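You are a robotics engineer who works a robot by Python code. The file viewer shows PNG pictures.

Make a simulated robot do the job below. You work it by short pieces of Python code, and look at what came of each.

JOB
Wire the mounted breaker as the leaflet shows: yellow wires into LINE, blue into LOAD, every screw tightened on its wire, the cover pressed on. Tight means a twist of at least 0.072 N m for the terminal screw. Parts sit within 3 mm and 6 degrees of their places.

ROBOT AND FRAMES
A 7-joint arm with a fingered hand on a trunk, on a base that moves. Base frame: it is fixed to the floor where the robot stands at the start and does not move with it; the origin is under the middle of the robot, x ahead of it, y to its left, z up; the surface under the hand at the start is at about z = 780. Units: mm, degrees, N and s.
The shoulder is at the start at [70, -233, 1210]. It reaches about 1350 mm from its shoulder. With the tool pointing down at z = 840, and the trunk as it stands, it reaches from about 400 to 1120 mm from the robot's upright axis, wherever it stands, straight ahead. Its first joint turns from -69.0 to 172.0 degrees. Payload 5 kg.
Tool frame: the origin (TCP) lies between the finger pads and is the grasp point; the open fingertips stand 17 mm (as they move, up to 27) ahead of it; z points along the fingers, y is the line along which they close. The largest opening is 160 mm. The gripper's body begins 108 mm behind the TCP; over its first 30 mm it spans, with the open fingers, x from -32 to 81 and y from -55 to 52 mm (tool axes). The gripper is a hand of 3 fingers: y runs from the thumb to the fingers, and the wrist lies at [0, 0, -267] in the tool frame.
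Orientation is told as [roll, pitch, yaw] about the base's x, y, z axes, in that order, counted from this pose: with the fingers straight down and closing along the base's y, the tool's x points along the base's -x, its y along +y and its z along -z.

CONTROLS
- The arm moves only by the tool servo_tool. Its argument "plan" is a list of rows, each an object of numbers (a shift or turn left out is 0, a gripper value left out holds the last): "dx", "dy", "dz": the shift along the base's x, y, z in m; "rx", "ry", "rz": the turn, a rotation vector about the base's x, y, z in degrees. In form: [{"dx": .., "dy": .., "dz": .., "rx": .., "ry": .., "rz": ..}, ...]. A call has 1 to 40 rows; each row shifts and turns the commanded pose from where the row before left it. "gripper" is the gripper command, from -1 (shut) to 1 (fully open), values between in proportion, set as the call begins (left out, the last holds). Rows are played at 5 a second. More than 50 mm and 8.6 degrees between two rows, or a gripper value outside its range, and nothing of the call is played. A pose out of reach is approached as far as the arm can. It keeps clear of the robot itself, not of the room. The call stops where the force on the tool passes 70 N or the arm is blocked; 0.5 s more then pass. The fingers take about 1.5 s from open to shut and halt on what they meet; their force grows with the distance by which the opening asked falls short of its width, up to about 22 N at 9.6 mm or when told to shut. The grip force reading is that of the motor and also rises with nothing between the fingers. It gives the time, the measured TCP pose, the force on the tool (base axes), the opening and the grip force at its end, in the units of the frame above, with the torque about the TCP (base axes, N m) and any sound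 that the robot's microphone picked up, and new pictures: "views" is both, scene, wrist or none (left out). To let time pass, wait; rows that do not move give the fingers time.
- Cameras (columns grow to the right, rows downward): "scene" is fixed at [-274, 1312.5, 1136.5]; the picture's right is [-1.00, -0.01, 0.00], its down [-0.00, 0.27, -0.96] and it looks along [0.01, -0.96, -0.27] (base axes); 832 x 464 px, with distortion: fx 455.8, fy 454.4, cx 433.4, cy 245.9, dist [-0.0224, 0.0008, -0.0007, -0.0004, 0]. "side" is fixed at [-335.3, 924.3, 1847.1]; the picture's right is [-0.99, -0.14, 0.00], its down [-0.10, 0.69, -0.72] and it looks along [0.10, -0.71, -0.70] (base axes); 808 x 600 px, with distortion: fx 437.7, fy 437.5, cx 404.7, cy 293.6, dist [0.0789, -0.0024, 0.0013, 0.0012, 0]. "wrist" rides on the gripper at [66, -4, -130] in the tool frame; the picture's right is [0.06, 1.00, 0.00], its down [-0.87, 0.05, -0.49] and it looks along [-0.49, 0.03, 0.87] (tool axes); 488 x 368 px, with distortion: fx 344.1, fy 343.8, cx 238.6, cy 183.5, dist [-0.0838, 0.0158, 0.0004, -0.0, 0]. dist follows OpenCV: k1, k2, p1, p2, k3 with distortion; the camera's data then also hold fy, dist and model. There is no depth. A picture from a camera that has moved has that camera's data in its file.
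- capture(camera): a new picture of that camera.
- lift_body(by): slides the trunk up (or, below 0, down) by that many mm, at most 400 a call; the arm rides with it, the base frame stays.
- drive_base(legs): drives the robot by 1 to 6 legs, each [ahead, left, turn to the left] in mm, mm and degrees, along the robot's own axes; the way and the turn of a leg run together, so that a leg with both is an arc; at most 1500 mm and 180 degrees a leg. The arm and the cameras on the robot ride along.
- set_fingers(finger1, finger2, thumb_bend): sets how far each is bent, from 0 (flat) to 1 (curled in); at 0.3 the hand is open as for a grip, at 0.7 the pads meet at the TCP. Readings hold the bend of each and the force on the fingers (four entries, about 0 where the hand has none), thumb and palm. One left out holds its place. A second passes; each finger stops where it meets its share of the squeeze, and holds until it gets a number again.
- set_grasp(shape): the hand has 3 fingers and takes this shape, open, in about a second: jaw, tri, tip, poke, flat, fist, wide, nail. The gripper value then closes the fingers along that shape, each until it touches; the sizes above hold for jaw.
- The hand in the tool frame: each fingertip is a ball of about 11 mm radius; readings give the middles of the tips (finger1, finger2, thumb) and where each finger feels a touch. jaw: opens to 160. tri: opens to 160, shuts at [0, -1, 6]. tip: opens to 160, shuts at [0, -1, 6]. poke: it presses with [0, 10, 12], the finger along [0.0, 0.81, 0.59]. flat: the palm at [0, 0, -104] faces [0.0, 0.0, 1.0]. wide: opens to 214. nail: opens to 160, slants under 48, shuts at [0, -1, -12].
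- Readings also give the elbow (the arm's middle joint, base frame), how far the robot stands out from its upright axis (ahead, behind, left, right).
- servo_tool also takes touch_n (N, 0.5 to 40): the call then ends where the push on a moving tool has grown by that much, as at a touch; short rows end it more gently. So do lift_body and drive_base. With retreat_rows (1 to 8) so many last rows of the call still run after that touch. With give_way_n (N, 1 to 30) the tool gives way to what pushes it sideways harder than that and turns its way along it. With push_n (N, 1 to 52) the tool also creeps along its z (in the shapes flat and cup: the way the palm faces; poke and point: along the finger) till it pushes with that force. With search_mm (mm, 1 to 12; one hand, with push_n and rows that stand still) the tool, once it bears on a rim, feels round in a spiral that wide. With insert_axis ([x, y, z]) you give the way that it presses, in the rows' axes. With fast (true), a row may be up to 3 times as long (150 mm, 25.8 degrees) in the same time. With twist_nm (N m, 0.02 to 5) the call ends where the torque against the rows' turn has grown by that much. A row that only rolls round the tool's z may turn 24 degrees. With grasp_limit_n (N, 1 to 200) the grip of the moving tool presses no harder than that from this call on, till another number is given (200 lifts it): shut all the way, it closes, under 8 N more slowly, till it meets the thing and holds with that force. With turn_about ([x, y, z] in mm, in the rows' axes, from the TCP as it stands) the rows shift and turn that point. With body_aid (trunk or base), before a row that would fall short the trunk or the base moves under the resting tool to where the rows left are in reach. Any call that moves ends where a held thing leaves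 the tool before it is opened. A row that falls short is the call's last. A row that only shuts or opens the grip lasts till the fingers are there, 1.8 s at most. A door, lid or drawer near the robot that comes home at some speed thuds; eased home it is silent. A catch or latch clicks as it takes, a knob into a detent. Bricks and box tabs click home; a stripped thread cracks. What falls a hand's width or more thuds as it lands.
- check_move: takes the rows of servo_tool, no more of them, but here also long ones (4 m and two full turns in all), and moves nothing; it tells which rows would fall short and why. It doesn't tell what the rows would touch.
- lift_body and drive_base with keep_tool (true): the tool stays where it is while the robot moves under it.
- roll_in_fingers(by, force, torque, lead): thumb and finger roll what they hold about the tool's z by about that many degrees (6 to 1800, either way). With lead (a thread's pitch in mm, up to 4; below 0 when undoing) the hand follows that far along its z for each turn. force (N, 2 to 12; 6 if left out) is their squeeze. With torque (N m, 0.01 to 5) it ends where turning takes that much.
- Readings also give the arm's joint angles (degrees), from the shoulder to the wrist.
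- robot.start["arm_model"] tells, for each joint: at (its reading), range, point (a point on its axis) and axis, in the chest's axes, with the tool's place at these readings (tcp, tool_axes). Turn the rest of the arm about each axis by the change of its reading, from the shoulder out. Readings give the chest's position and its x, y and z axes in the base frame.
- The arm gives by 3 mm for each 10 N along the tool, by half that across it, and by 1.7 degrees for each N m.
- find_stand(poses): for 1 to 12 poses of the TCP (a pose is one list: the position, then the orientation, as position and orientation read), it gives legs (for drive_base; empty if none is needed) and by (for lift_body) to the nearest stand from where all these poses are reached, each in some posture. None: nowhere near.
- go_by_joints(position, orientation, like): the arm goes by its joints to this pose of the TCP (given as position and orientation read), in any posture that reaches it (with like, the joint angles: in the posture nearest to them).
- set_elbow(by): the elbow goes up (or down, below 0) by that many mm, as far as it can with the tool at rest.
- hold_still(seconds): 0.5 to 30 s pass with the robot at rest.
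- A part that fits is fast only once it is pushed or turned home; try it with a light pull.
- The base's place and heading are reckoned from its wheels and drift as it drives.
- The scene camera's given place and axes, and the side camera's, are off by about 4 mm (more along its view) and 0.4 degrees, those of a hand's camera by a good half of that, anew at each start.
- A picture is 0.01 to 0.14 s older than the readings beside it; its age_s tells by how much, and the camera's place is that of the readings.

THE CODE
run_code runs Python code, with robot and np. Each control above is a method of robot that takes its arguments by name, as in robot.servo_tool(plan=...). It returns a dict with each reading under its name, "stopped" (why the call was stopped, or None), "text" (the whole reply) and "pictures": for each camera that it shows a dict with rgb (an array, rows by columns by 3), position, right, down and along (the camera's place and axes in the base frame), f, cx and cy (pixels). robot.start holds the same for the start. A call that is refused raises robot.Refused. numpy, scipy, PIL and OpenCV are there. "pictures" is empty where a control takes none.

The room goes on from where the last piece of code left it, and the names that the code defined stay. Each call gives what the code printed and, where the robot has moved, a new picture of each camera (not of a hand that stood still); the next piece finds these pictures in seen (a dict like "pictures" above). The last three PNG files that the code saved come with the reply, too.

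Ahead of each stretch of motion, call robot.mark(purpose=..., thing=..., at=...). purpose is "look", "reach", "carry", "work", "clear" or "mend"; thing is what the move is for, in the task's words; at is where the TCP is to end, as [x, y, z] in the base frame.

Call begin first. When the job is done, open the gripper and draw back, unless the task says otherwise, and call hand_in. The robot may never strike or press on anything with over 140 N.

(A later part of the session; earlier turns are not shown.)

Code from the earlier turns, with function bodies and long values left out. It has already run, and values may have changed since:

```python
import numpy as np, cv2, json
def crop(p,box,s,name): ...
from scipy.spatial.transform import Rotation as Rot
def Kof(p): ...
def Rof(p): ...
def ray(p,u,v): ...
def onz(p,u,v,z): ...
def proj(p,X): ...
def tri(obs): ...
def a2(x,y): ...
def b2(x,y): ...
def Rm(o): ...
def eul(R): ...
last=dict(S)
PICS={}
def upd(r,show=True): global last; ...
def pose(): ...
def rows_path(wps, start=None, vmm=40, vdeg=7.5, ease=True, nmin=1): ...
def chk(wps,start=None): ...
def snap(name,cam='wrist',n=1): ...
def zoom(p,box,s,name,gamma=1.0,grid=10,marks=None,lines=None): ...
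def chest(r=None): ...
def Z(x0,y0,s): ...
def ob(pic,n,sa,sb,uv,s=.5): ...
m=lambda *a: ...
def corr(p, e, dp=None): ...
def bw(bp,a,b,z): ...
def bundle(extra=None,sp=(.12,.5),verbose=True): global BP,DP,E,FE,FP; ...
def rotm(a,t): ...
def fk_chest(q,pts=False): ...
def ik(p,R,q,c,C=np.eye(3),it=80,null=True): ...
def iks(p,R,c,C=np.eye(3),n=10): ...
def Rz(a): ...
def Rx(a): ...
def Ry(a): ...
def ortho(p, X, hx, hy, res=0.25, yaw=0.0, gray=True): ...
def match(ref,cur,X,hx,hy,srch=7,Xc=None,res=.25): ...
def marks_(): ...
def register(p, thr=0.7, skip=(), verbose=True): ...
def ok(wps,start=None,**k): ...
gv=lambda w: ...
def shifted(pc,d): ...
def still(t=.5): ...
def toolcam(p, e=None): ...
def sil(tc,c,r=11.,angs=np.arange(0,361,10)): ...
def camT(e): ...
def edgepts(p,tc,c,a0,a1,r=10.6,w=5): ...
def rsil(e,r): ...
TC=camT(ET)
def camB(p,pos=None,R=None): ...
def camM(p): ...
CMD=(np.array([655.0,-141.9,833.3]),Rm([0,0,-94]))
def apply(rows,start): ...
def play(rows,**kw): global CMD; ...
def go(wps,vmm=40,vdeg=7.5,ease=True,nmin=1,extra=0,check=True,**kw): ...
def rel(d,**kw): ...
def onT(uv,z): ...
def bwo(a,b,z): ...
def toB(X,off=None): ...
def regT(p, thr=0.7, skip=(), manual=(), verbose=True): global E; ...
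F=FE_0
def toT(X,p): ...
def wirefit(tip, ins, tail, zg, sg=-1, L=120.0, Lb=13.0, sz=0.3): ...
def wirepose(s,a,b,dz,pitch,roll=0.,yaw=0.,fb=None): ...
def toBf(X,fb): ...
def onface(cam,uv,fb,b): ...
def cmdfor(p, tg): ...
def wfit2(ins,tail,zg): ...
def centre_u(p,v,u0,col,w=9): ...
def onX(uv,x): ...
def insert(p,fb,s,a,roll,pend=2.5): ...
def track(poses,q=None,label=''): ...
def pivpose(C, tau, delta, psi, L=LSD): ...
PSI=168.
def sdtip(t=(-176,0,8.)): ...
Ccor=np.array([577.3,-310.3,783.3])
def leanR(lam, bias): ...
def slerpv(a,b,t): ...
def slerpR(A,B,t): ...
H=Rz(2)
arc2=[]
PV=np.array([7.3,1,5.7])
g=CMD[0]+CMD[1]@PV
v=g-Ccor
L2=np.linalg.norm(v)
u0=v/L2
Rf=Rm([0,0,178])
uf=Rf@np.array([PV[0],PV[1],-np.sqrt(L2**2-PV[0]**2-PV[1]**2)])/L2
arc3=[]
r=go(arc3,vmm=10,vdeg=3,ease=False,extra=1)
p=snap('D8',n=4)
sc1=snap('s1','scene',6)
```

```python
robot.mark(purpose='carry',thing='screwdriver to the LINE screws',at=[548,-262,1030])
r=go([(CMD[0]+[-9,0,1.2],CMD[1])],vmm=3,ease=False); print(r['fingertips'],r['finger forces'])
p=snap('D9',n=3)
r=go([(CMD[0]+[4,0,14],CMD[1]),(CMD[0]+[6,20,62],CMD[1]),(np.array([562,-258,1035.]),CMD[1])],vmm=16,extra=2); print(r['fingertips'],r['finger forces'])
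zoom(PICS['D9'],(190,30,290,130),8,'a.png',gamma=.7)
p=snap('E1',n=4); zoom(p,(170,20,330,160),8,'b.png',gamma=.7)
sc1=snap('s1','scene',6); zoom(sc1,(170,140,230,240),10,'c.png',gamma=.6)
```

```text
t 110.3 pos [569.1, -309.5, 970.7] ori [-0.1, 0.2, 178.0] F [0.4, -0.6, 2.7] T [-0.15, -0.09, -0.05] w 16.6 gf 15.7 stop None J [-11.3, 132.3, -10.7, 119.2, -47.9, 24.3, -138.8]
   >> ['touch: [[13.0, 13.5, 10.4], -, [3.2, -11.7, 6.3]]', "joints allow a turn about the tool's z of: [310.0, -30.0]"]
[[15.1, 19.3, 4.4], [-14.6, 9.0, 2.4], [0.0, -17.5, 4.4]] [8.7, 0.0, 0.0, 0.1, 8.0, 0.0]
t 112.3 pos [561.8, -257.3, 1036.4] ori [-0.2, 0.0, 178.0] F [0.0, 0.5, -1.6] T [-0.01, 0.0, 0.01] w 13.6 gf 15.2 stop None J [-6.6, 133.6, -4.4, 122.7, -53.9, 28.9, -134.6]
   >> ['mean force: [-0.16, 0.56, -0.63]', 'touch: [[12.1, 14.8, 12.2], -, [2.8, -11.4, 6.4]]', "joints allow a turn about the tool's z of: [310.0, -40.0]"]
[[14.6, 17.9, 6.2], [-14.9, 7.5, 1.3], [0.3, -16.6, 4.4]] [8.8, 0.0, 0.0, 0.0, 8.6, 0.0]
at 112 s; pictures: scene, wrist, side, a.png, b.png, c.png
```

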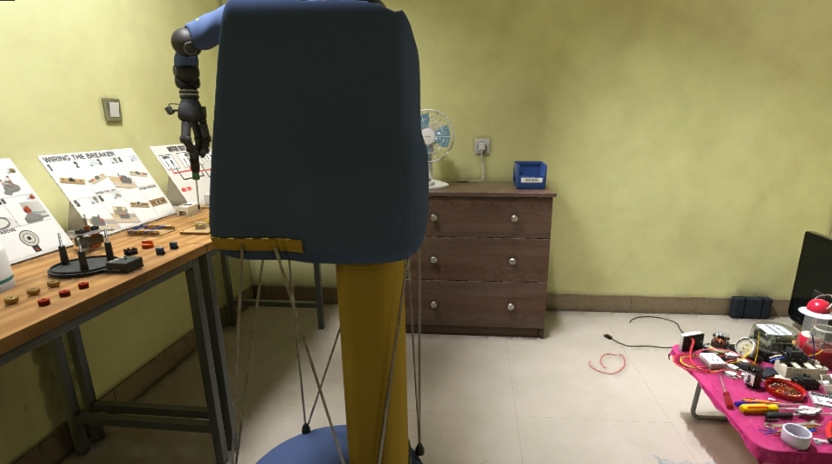

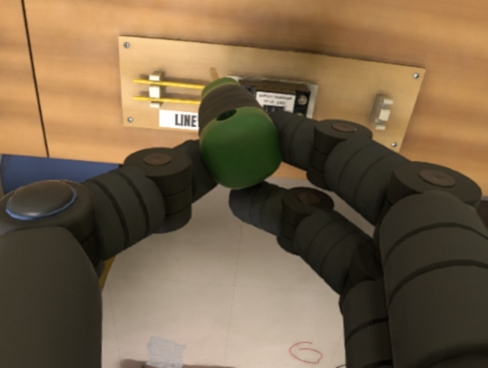

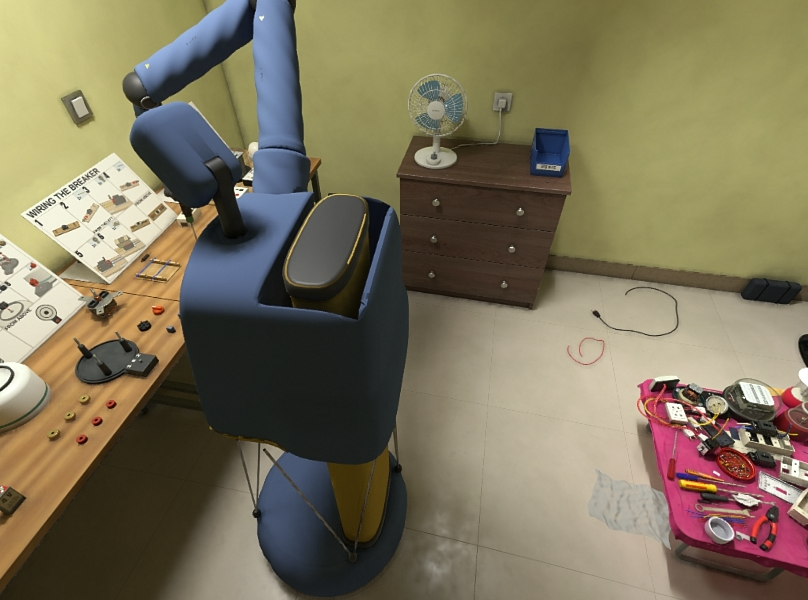

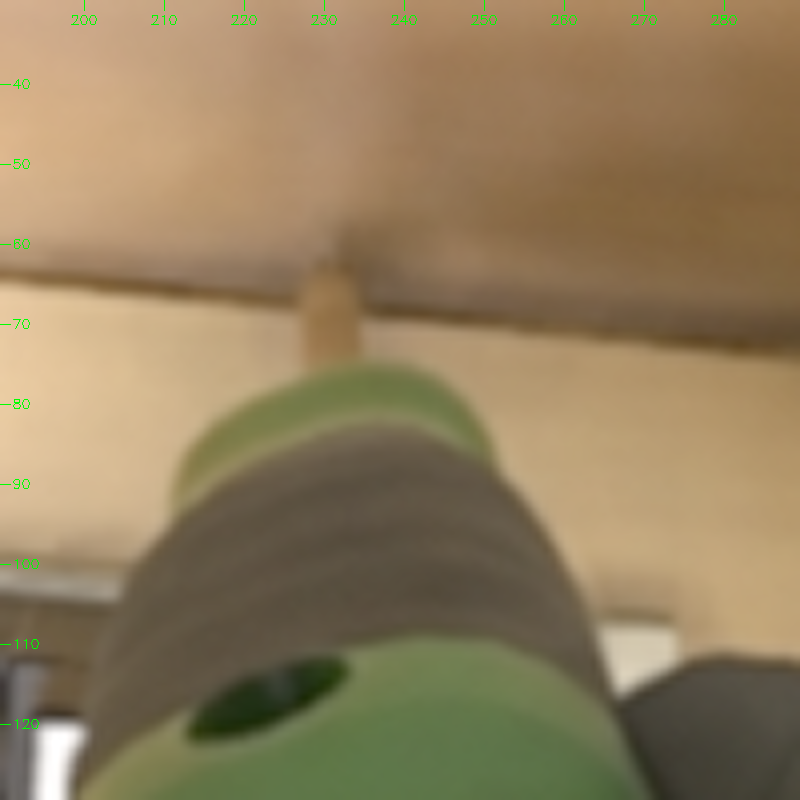

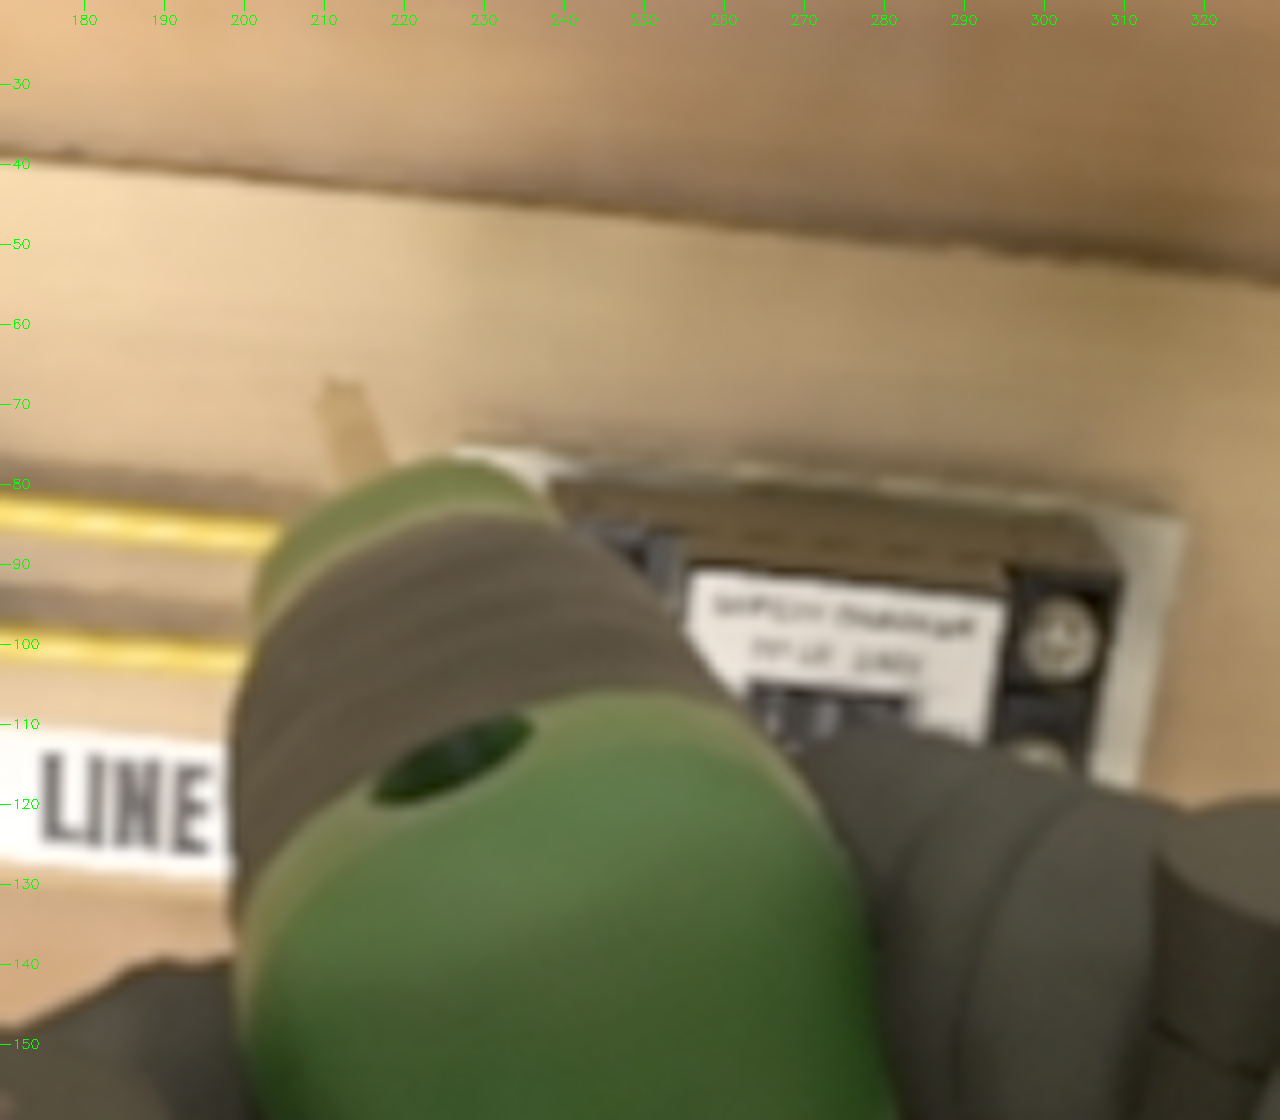

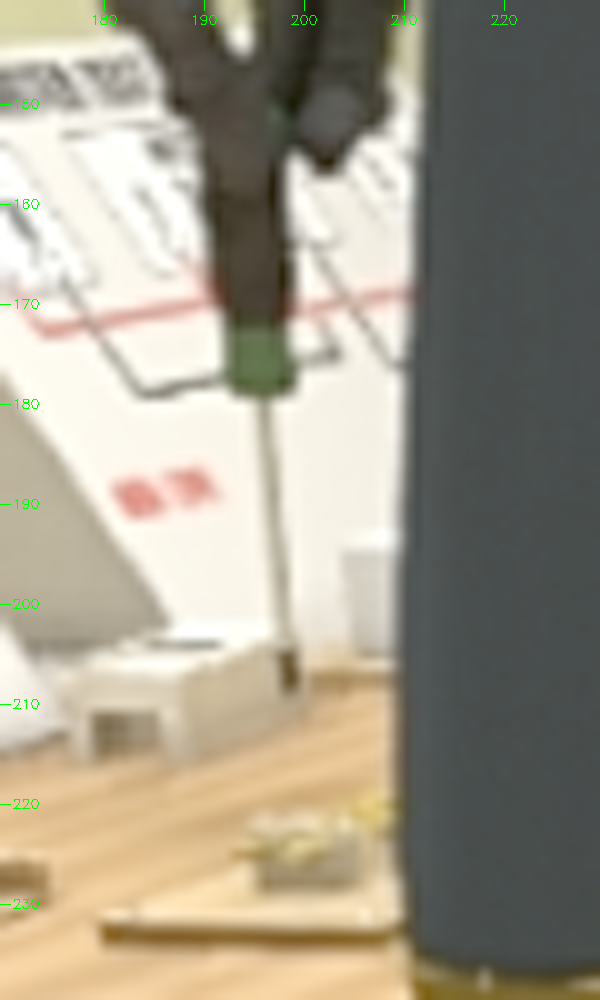

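```python
ST=onT((212.4,68.5),188.); print('tip in tool',ST)
PVn=np.array([7.5,1.5,7.]); dT=(ST-PVn)/np.linalg.norm(ST-PVn)
H=Rz(-2); Rf=leanR(14,3); uf=-Rf[:,2]
ax=np.cross(dT,[0,0,1.]); R1=Rf@Rot.from_rotvec(ax/np.linalg.norm(ax)*np.arccos(dT[2])).as_matrix()
print(R1@dT,-uf,eul(R1))
Tsp=np.array([612,-250,783.])
robot.mark(purpose='mend',thing='grip on the screwdriver',at=list(Tsp+168.5*uf))
r=go([(Tsp+[-15,6,45]-R1@ST,slerpR(CMD[1],R1,.7)),(Tsp+[0,0,9]-R1@ST,R1)],vmm=16,vdeg=3,grasp_limit_n=9); print(r['fingertips'],r['finger forces'])
r=rel([0,0,-16],vmm=3,ease=False,touch_n=1.6); print(r['fingertips'],r['finger forces'])
p=snap('E2',n=3); zoom(p,(150,20,350,220),5,'a.png',grid=20,gamma=.7); print(sdtip(ST))
```

```text
tip in tool [  4.56 -23.82 188.  ]
[ 0.06  0.24 -0.97] [ 0.06  0.24 -0.97] [ -6.06   3.82 177.11]
t 113.9 pos [592.0, -293.6, 975.3] ori [-6.2, 3.9, 177.0] F [-0.4, -0.2, -0.9] T [0.0, -0.02, 0.01] w 11.2 gf 8.5 stop None J [-8.3, 126.1, -8.2, 117.9, -49.3, 25.2, -139.1]
   >> ['touch: [[11.8, 16.0, 15.9], -, [2.9, -12.4, 7.2]]', "joints allow a turn about the tool's z of: [310.0, -30.0]"]
[[14.6, 17.9, 6.2], [-15.5, 9.0, 3.4], [-0.5, -18.1, 4.2]] [7.2, 0.0, 0.0, 0.0, 7.7, 0.0]
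t 115.3 pos [594.3, -293.4, 968.0] ori [-6.2, 4.0, 177.0] F [0.2, -0.2, -0.5] T [-0.01, 0.0, 0.03] w 11.2 gf 9.4 stop stopped in row 5: the force on the tool changed by as much as was asked; the commanded pose now lies on the row's line, as far along as the tool got J [-9.0, 125.8, -8.1, 117.8, -49.0, 24.5, -139.0]
   >> ['touch: [[11.6, 15.3, 16.3], -, [3.0, -11.5, 8.0]]', "joints allow a turn about the tool's z of: [310.0, -30.0]", "stopped in row 5: the force on the tool changed by as much as was asked; the commanded pose now lies on the row's line, as far along as the tool got"]
   (commanded pose taken from the reading; off by [-1.3  0.8 -8.3] )
[[14.6, 17.9, 6.2], [-15.5, 9.0, 3.4], [-0.5, -18.1, 4.2]] [7.3, 0.0, 0.1, 0.0, 7.9, 0.0]
[ 613.98 -250.38  784.44]
at 115 s; pictures: scene, wrist, side, a.png
```

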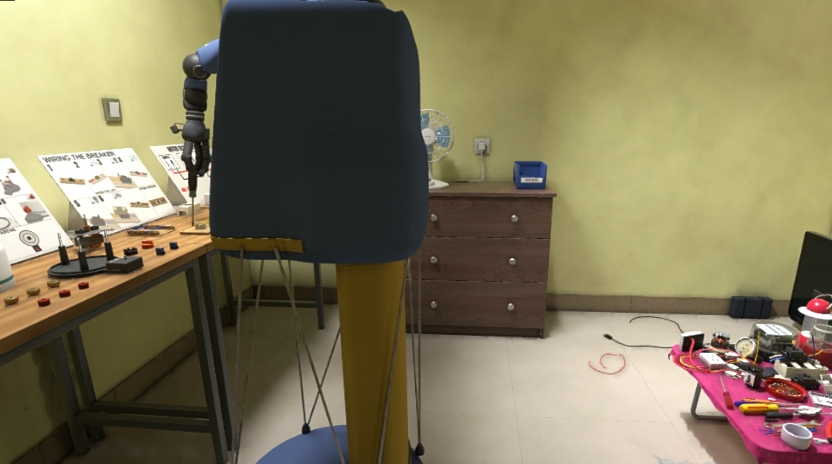

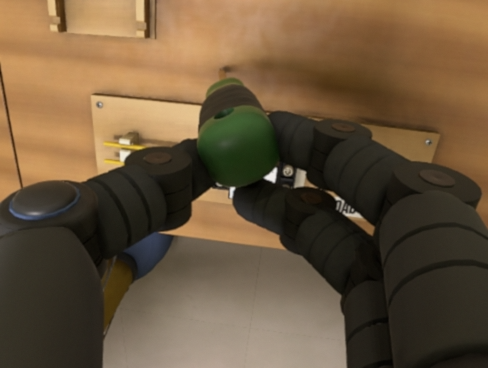

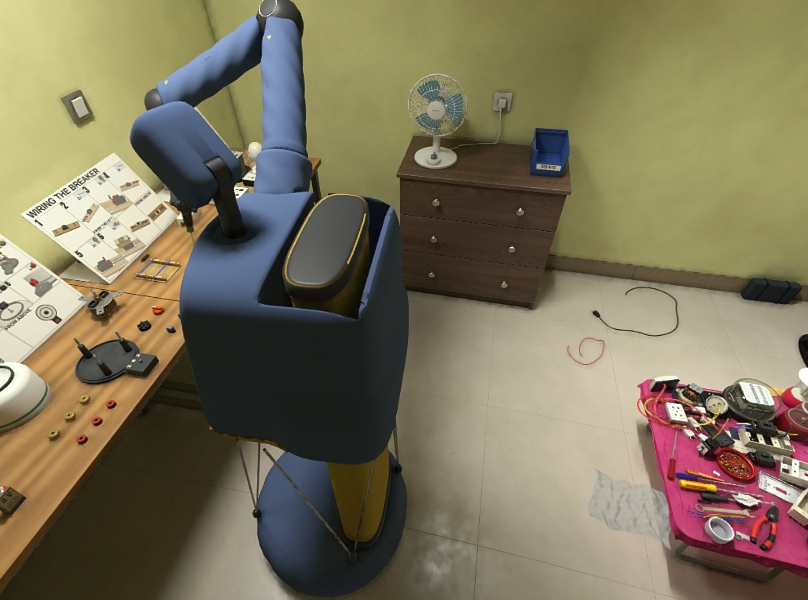

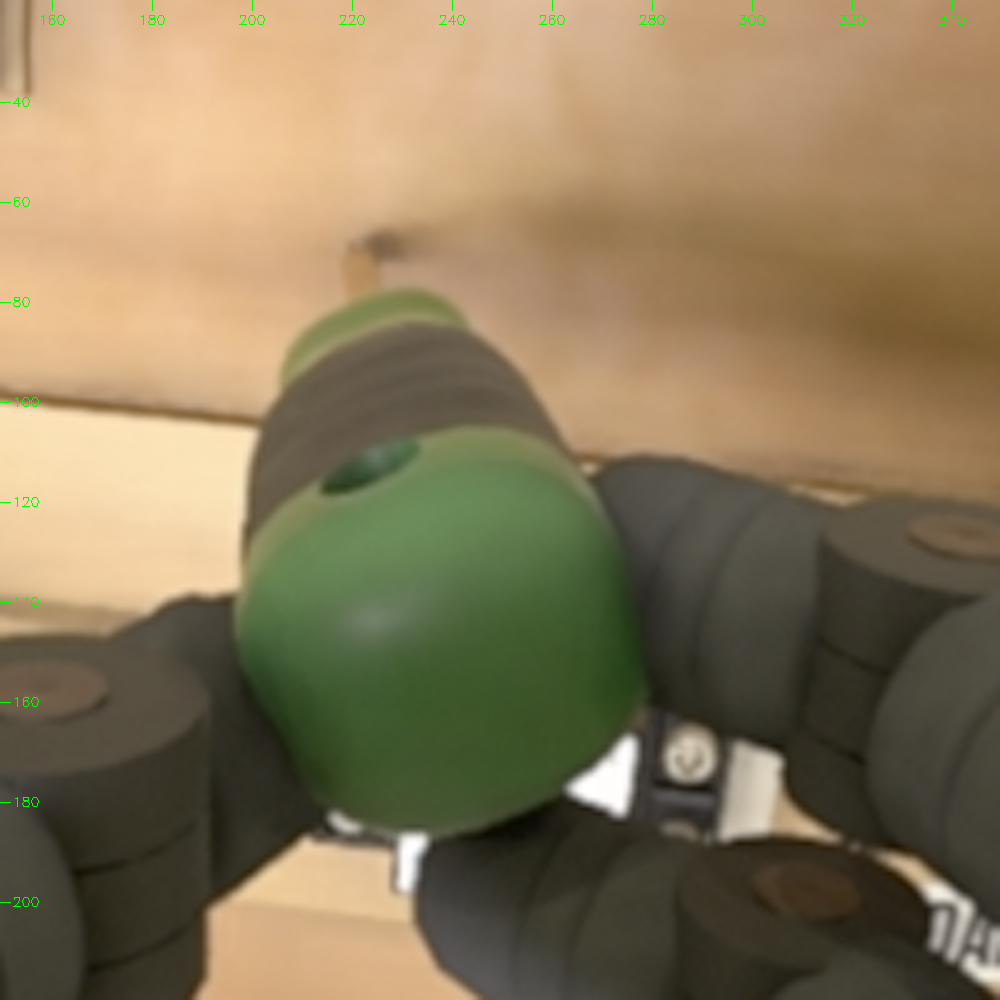

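```python
E2=PICS['E2']; Tsp=onz(camB(E2),222.3,71.5,783.3); print(Tsp,toT(Tsp,E2))
Rf=leanR(13.5,3); uf=-Rf[:,2]
mid_=(Tsp+uf*184-Rf@np.array([1.5,1.6,0]),Rf); fin=(Tsp+uf*168-Rf@np.array([0,1.6,0]),Rf)
print(mid_[0]-CMD[0],fin[0]-CMD[0])
rows=rows_path([mid_],CMD,vmm=4,vdeg=2.5,ease=False)+[dict(dx=0.)]+rows_path([fin],mid_,vmm=4,ease=False)+[dict(dx=0.)]
r=play(rows,gripper=gv(34)); print(r['fingertips'],r['finger forces'])
p=snap('E3',n=3); zoom(p,(130,20,370,260),4,'a.png',grid=20,gamma=.6)
```

```text
[ 611.44 -259.2   783.3 ] [  2.4  -14.83 188.02]
[ 4.57 -6.71 -5.73] [  7.04  -3.08 -21.19]
t 117.4 pos [600.3, -295.3, 946.4] ori [-13.4, 2.9, 177.4] F [-0.6, 0.2, 0.0] T [0.03, 0.0, 0.03] w 35.7 gf 0.0 stop None J [-10.6, 122.2, -8.8, 113.7, -47.1, 29.7, -142.7]
   >> ["joints allow a turn about the tool's z of: [320.0, -30.0]"]
[[15.2, 29.8, 5.9], [-14.9, 26.1, 6.3], [-0.1, -28.8, 4.9]] [0.1, 0.2, 0.1, 0.0, 0.0, 0.0]
at 118 s; pictures: scene, wrist, side, a.png
```

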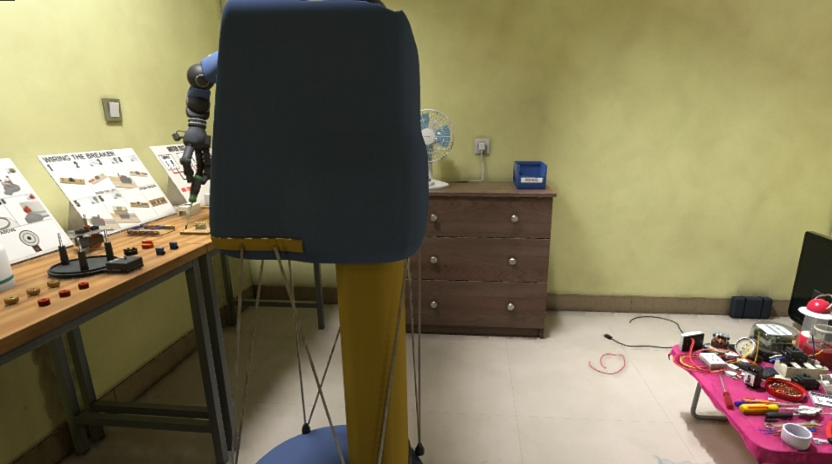

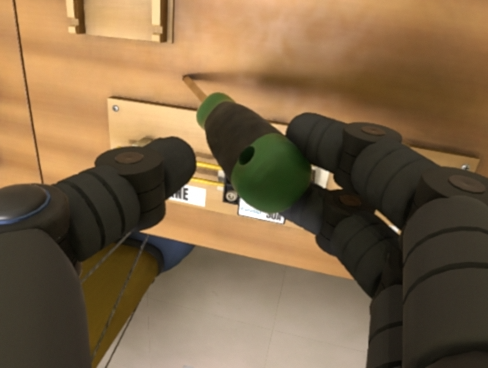

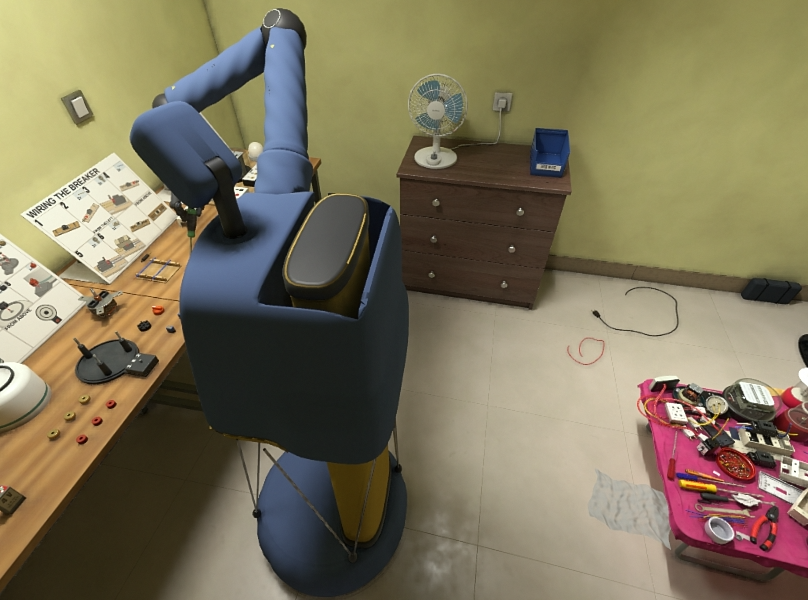

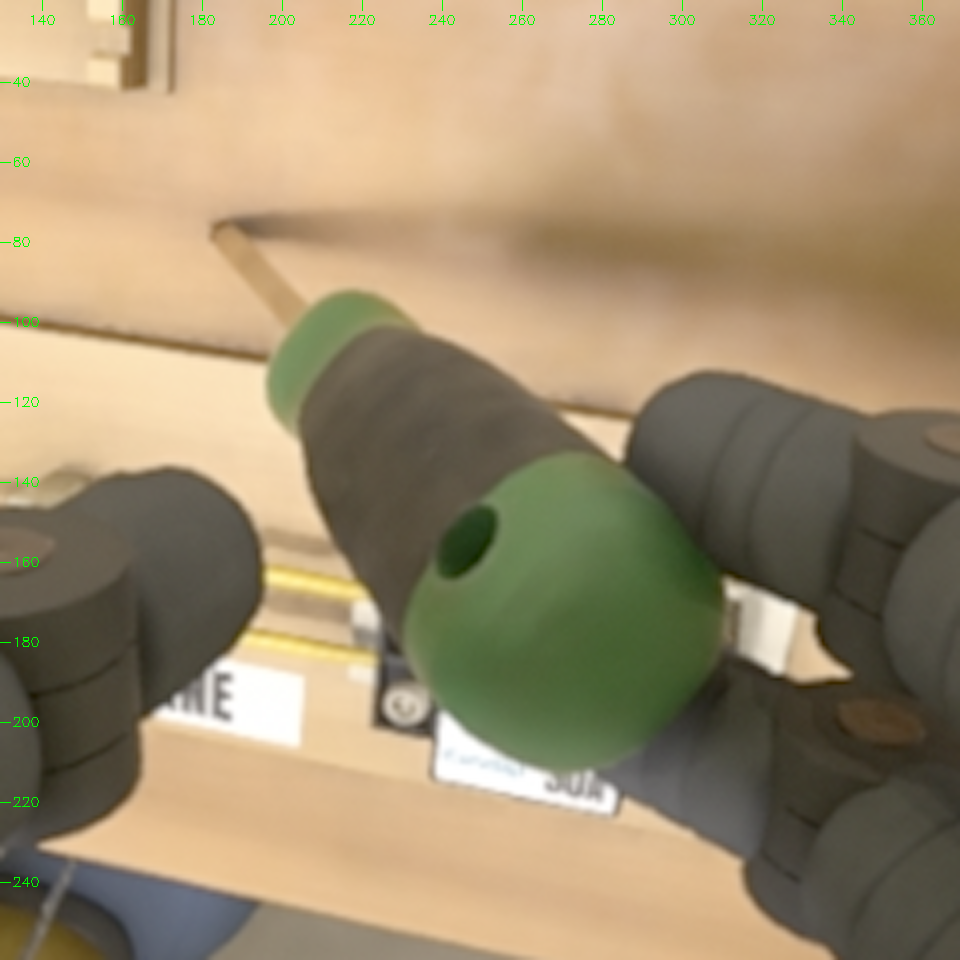

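```python
E3=PICS['E3']; print(last['clock'])
p=snap('E3b',n=3); print(np.abs(p['rgb'].astype(float)-E3['rgb']).mean())
Tw=onz(camB(E3),184.5,77.5,783.3); Tt=toT(Tw,E3); print('tip',Tw,Tt)
# axis through the V
Vc=np.array([-1,8.5,0.]); d=(Tt-Vc)/np.linalg.norm(Tt-Vc); print('dir',d,'lean in world',np.degrees(np.arccos(-(Rm(E3['ori'])@d)[2])))
for n,c_ in(('f',[0,28,6]),('thumb',[0,-24,5])): print(n,(Tt-np.array(c_))@d)
def ring(c,d,r):
    a=np.cross(d,[0,1,0.]);a/=np.linalg.norm(a);b=np.cross(d,a);t=np.radians(np.arange(0,361,15)); return proj(TC,c+r*(np.outer(np.cos(t),a)+np.outer(np.sin(t),b)))
zoom(E3,(130,20,370,260),4,'a.png',grid=20,gamma=.6,lines=[ring(Tt-s_*d,d,r_) for s_,r_ in((105,12.5),(125,11.5),(184,16),(196,15))])
```

```text
117.4
4.339178323235923
tip [ 609.67 -207.69  783.3 ] [ -2.87 -47.74 179.1 ]
dir [-0.01 -0.3   0.95] lean in world 30.902755753775196
f 187.8596114472754
thumb 173.23696227664004
at 118 s; pictures: a.png
```

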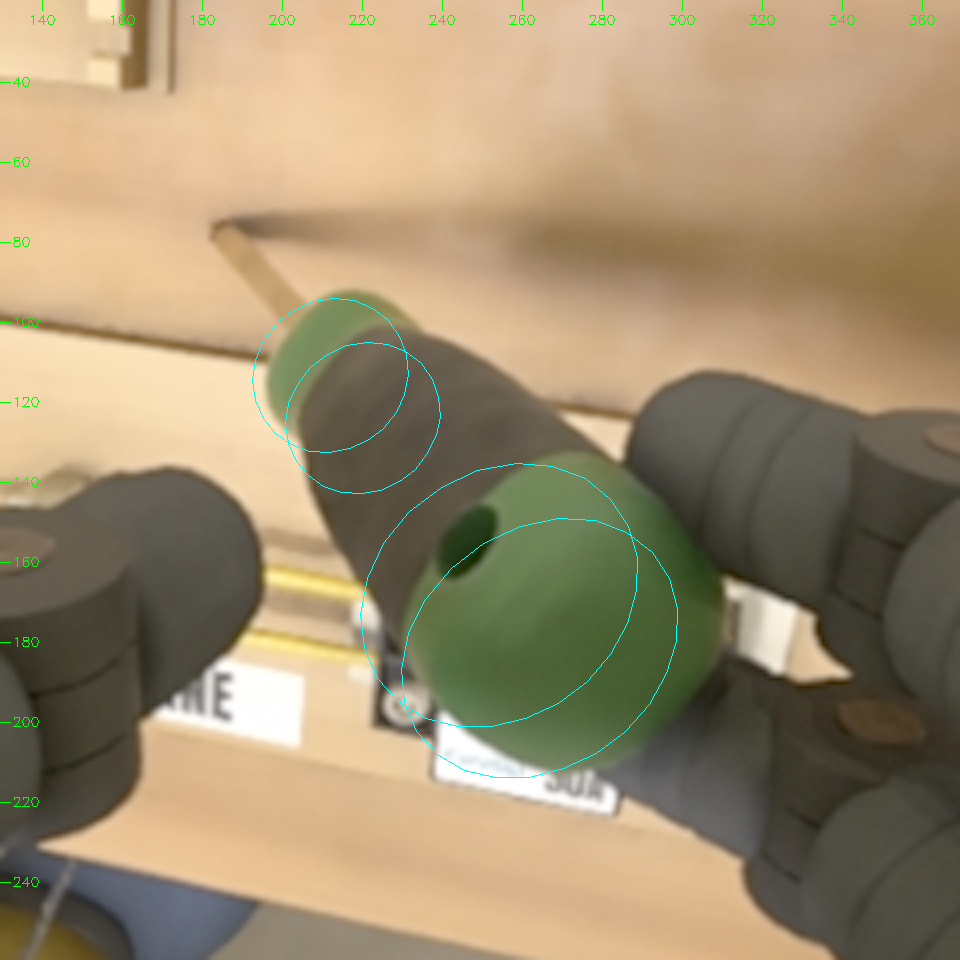

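```python
a=E3['rgb'].astype(float); b=PICS['E3b']['rgb'].astype(float); print(a.mean(),b.mean())
zoom(PICS['E3b'],(130,20,370,260),4,'a.png',grid=20,gamma=.6)
zoom(np.clip(128+3*(b-a*b.mean()/a.mean()),0,255),(130,20,370,260),4,'b.png',grid=20)
```

```text
96.21504514136375 91.87717354181515
at 118 s; pictures: a.png, b.png
```

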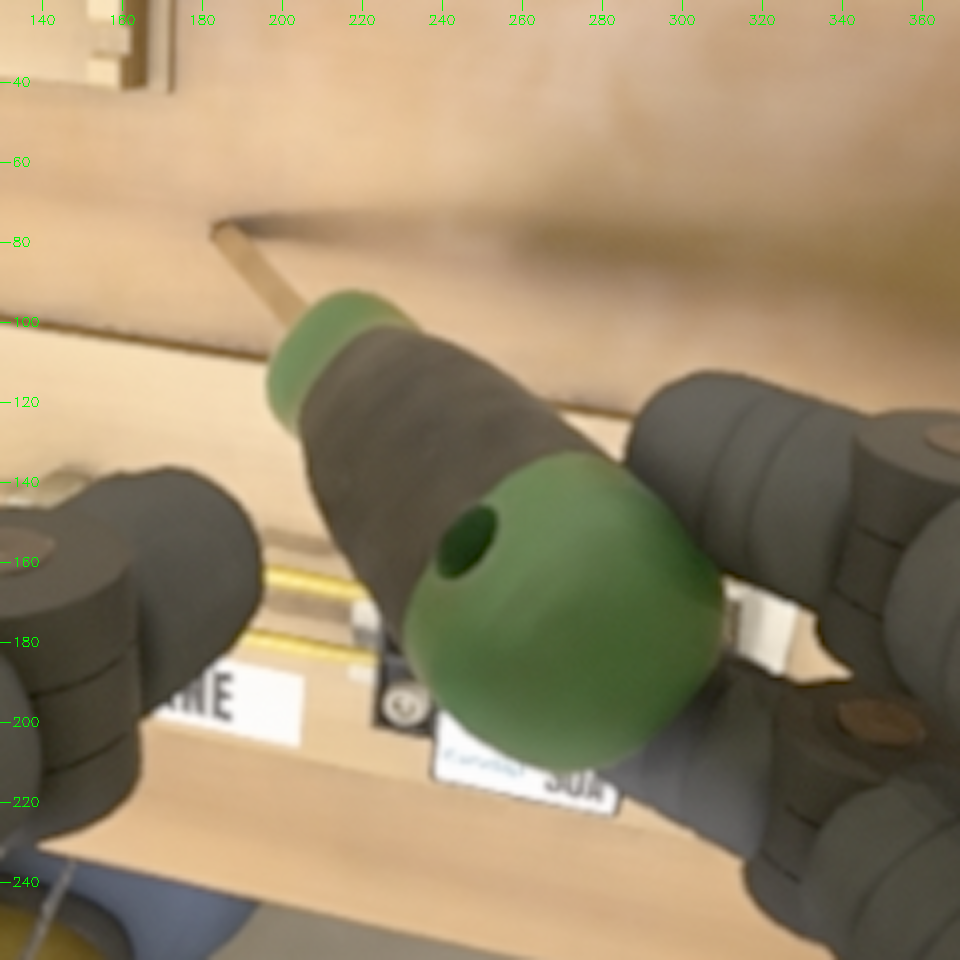

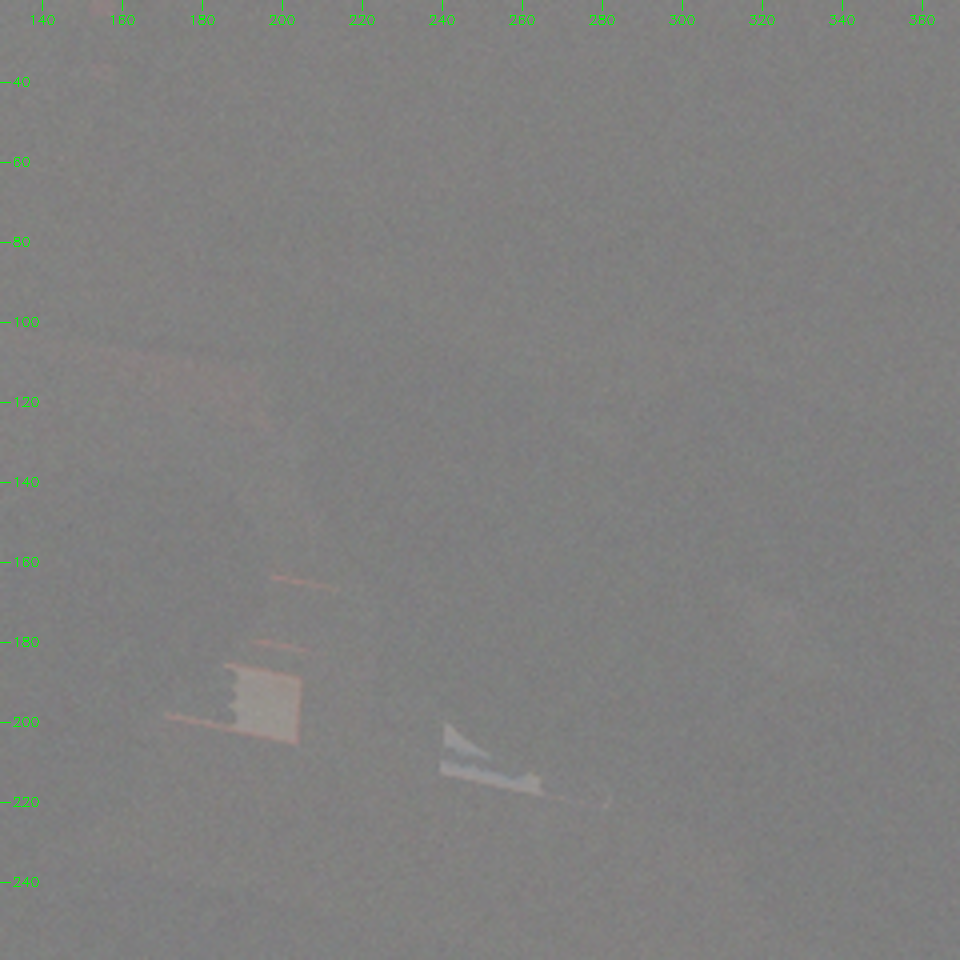

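```python
r=play([dict(dx=0.)]*3,gripper=-1,grasp_limit_n=10); print(r['fingertips'],r['finger forces'])
p=snap('E4',n=3); zoom(p,(130,20,370,260),4,'a.png',grid=20,gamma=.6)
```

```text
t 119.4 pos [600.4, -295.2, 946.7] ori [-13.5, 2.9, 177.4] F [-0.3, -0.1, -0.7] T [0.04, 0.0, -0.01] w 20.3 gf 8.0 stop None J [-10.5, 122.2, -8.9, 113.7, -47.1, 29.8, -142.7]
   >> ['mean force: [0.12, -0.02, 0.11]', 'touch: [[7.8, 16.7, 4.0], [-11.9, 14.6, 2.5], [-1.4, -11.5, 8.8]]', "joints allow a turn about the tool's z of: [320.0, -30.0]"]
[[15.5, 21.0, 6.1], [-14.4, 21.3, 6.1], [0.4, -20.4, 4.0]] [2.9, 3.5, 0.1, 0.0, 6.0, 0.1]
at 119 s; pictures: scene, wrist, side, a.png
```

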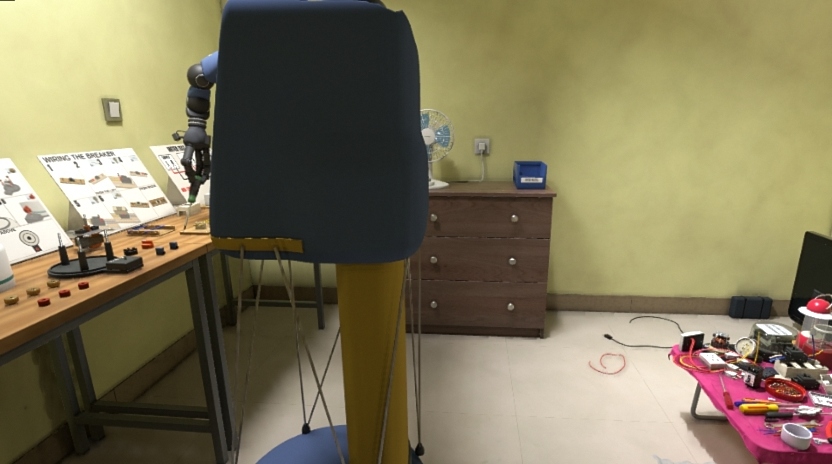

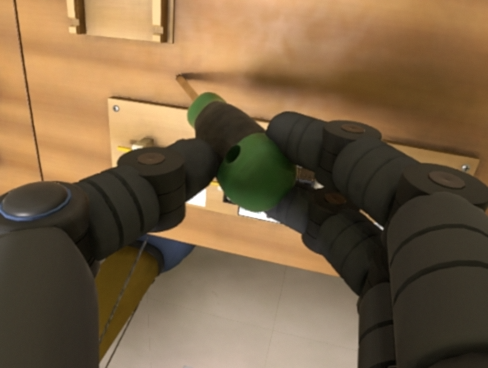

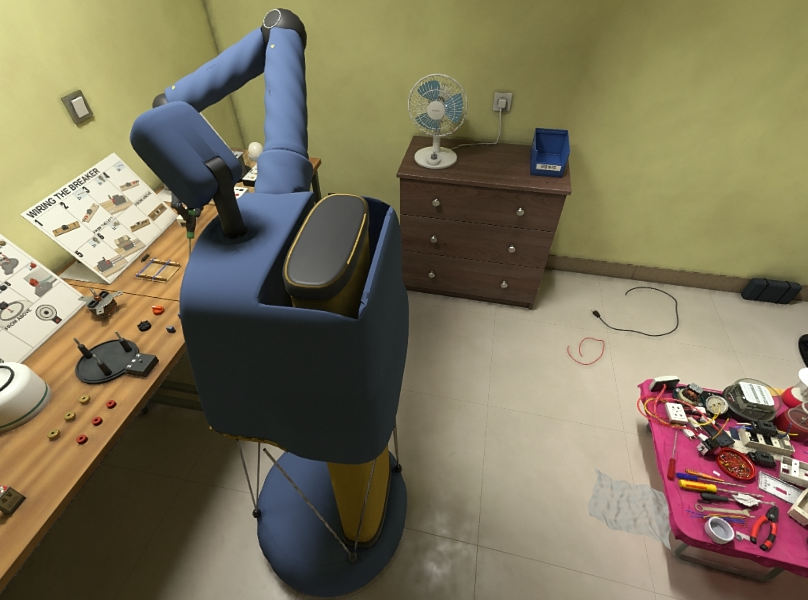

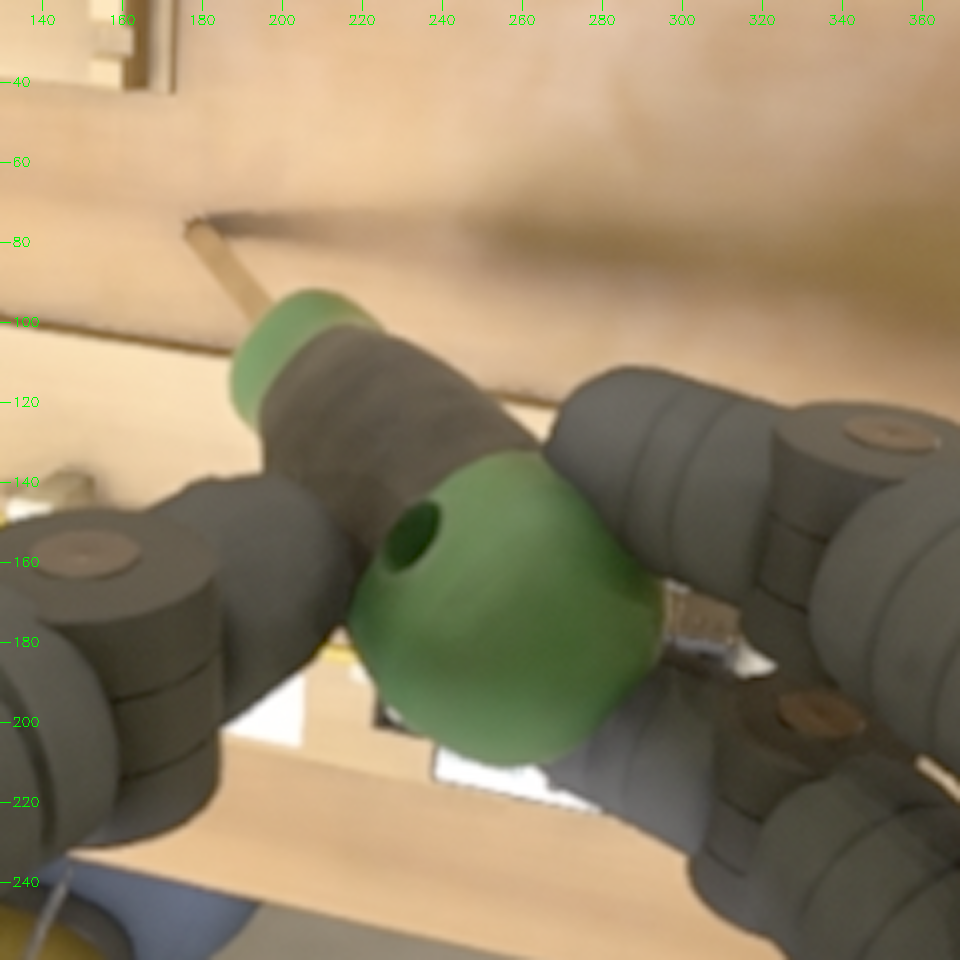

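```python
E4=PICS['E4']; ST=toT(onz(camB(E4),178.7,77,783.3),E4); print(ST)
PVn=np.array([-1,4,5.]); dT=(ST-PVn)/np.linalg.norm(ST-PVn)
H=Rz(-4); Rf=leanR(15,0); ax=np.cross(dT,[0,0,1.]); R1=Rf@Rot.from_rotvec(ax/np.linalg.norm(ax)*np.arccos(dT[2])).as_matrix(); print(eul(R1))
Tsp=bwo(0,-55,793.4); print(Tsp)
wps=[(CMD[0]+[0,-4,20],CMD[1]),(np.array([592,-300,822.])-slerpR(CMD[1],R1,.5)@ST,slerpR(CMD[1],R1,.5)),(np.array([562,-358,820.])-R1@ST,R1),(Tsp+[0,-2,11]-R1@ST,R1)]
r=go(wps,vmm=24,vdeg=3,extra=1); print(r['fingertips'],r['finger forces'])
p=snap('E5',n=3); zoom(p,(100,0,340,240),4,'a.png',grid=20,gamma=.6,marks=[proj(camB(p),bwo(a,-49.1,792.4)) for a in(-20,0,20)])
```

```text
[ -3.1  -53.15 180.86]
[  3.     0.66 175.93]
[ 523.43 -347.36  791.6 ]
t 122.1 pos [519.4, -390.3, 986.2] ori [2.8, 0.4, 176.1] F [-0.9, 0.3, -1.4] T [-0.02, 0.08, -0.02] w 15.5 gf 10.3 stop None J [-1.8, 130.5, -20.4, 117.7, -52.7, 23.0, -146.6]
   >> ['touch: [[7.9, 11.2, 4.6], [-11.2, 13.6, 8.3], [-4.8, -8.9, 5.9]]', "joints allow a turn about the tool's z of: [320.0, -30.0]"]
[[14.7, 17.3, 5.5], [-15.1, 19.9, 6.1], [0.1, -15.8, 4.2]] [2.3, 5.1, 0.0, 0.1, 5.8, 0.1]
at 122 s; pictures: scene, wrist, side, a.png
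```

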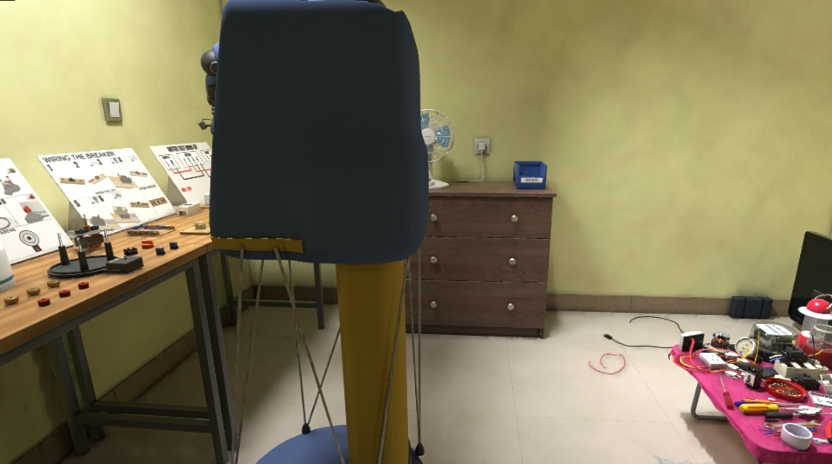

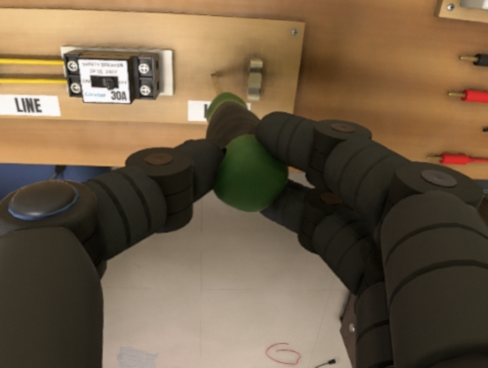

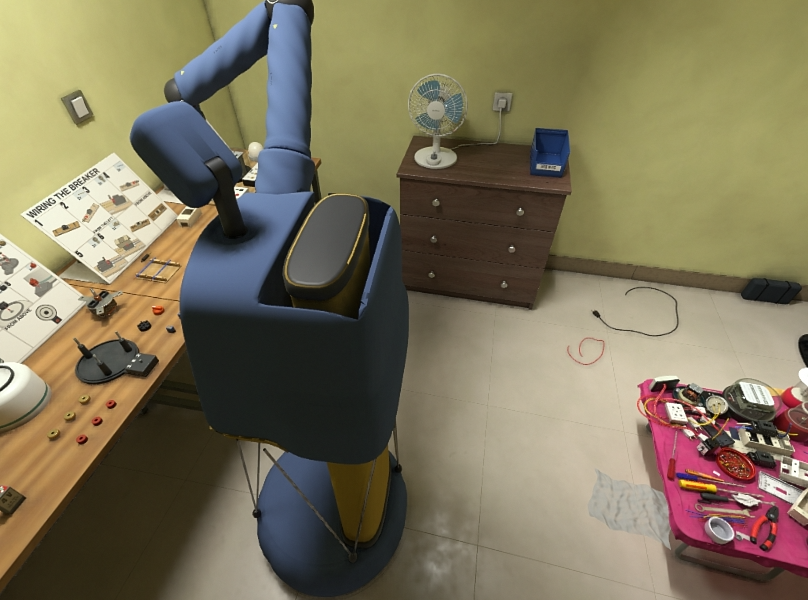

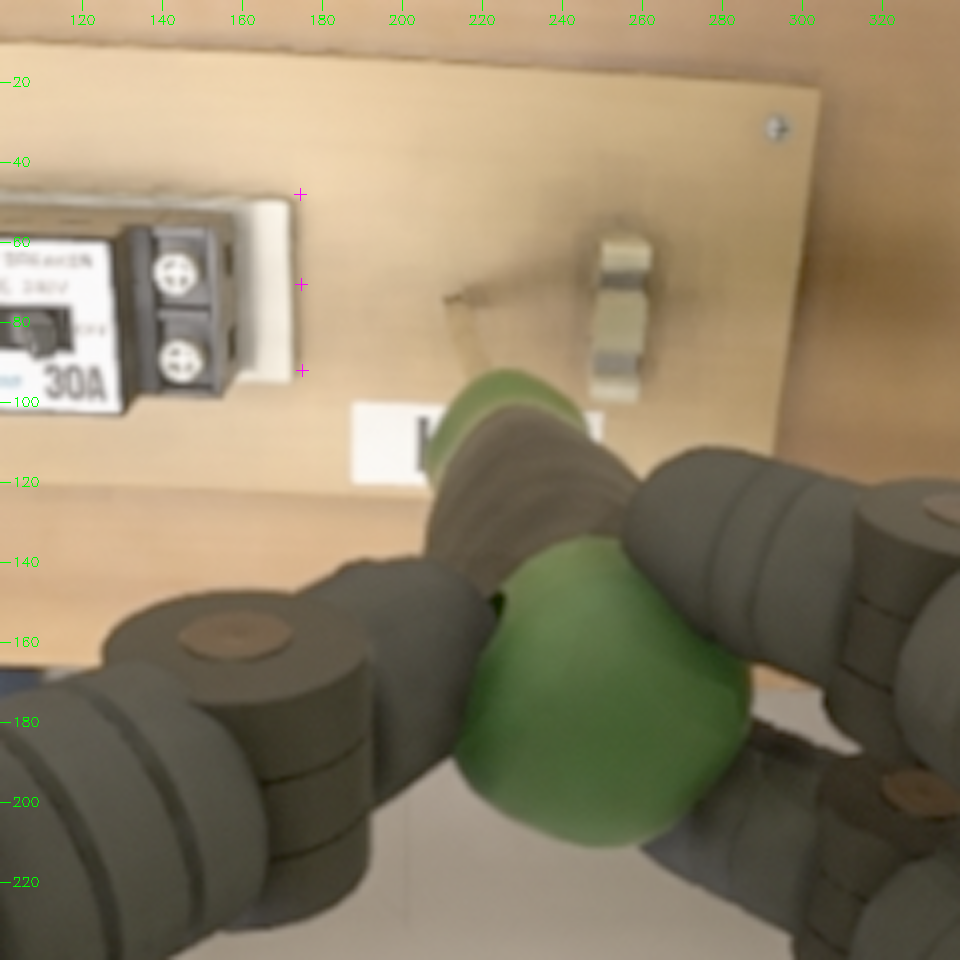

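```python
E5=PICS['E5']; z9=Z(100,0,4)
fb,o=regT(E5,manual=[((F['bs'][0],-F['bs'][1],F['bs'][2]),z9(778,128)),((F['plateT'][0],-49.1,800.5),z9(288,203)),((-F['plateT'][0],-49.1,800.5),z9(290,380))],skip=('bs1-1','bs-1-1','plLOAD','LOAD','plLINE','bs11','bs-11','gLINE'))
Tw=onz(camB(E5),213.3,74.8,fb(0,-88,793.6)[2]); ST=toT(Tw,E5); print(Tw,toBf(Tw,fb),ST)
PVn=np.array([-2,3,5.]); dT=(ST-PVn)/np.linalg.norm(ST-PVn)
Rf=leanR(16,0); ax=np.cross(dT,[0,0,1.]); R1=Rf@Rot.from_rotvec(ax/np.linalg.norm(ax)*np.arccos(dT[2])).as_matrix(); print(eul(R1))
Tsp=fb(0,-52,793.0)
tg=cmdfor(E5,(Tsp-R1@ST,R1)); print(tg[0]-CMD[0])
R_=[slerpR(CMD[1],tg[1],t) for t in(.25,.5,.75,1)]; T0=CMD[0]+CMD[1]@ST; T1=tg[0]+tg[1]@ST
r=go([(T0+(T1-T0)*t-R@ST,R) for t,R in zip((.25,.5,.75,1),R_)],vmm=5,vdeg=1.6,ease=False); print(r['fingertips'],r['finger forces'])
p=snap('E6',n=3); zoom(p,(100,0,340,240),4,'a.png',grid=20,gamma=.6)
```

```text
labA 0.9 [-0.39  4.47 -1.8 ] [105.65  95.02]
   labB 0.71 [-0.33  4.64 -1.8 ] [102.41  67.13]
   LINE 0.95 [-0.62  4.86 -1.8 ] [ 27.79 104.58]
   gLOAD 0.73 [-1.33  3.97 -1.8 ] [255.05  82.39]
offset [-0.3   4.43 -1.15  0.01  0.   -0.02] n 7 res [-0.2  0.1  0.   0.1 -0.  -0.2 -0.4 -1.  -0.   0.1  0.3 -0.2  0.7  0.9]
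[ 519.63 -376.59  792.44] [ -0.89 -85.7  793.6 ] [ -2.06 -23.14 192.85]
[ -8.08   0.02 176.  ]
[ 2.03 -2.76 -6.67]
t 123.8 pos [522.5, -392.4, 980.1] ori [-7.8, 0.0, 176.0] F [-0.7, -0.3, -0.2] T [0.0, -0.02, -0.02] w 15.4 gf 9.9 stop None J [0.9, 126.8, -23.6, 112.6, -51.2, 32.3, -151.4]
   >> ['touch: [[8.2, 11.6, 6.1], [-11.2, 11.1, 7.5], [-5.0, -9.7, 4.5]]', "joints allow a turn about the tool's z of: [330.0, -20.0]"]
[[14.7, 17.3, 5.5], [-14.9, 18.3, 5.9], [0.5, -17.5, 4.3]] [2.4, 6.6, 0.1, 0.0, 6.6, 0.0]
at 124 s; pictures: scene, wrist, side, a.png
```

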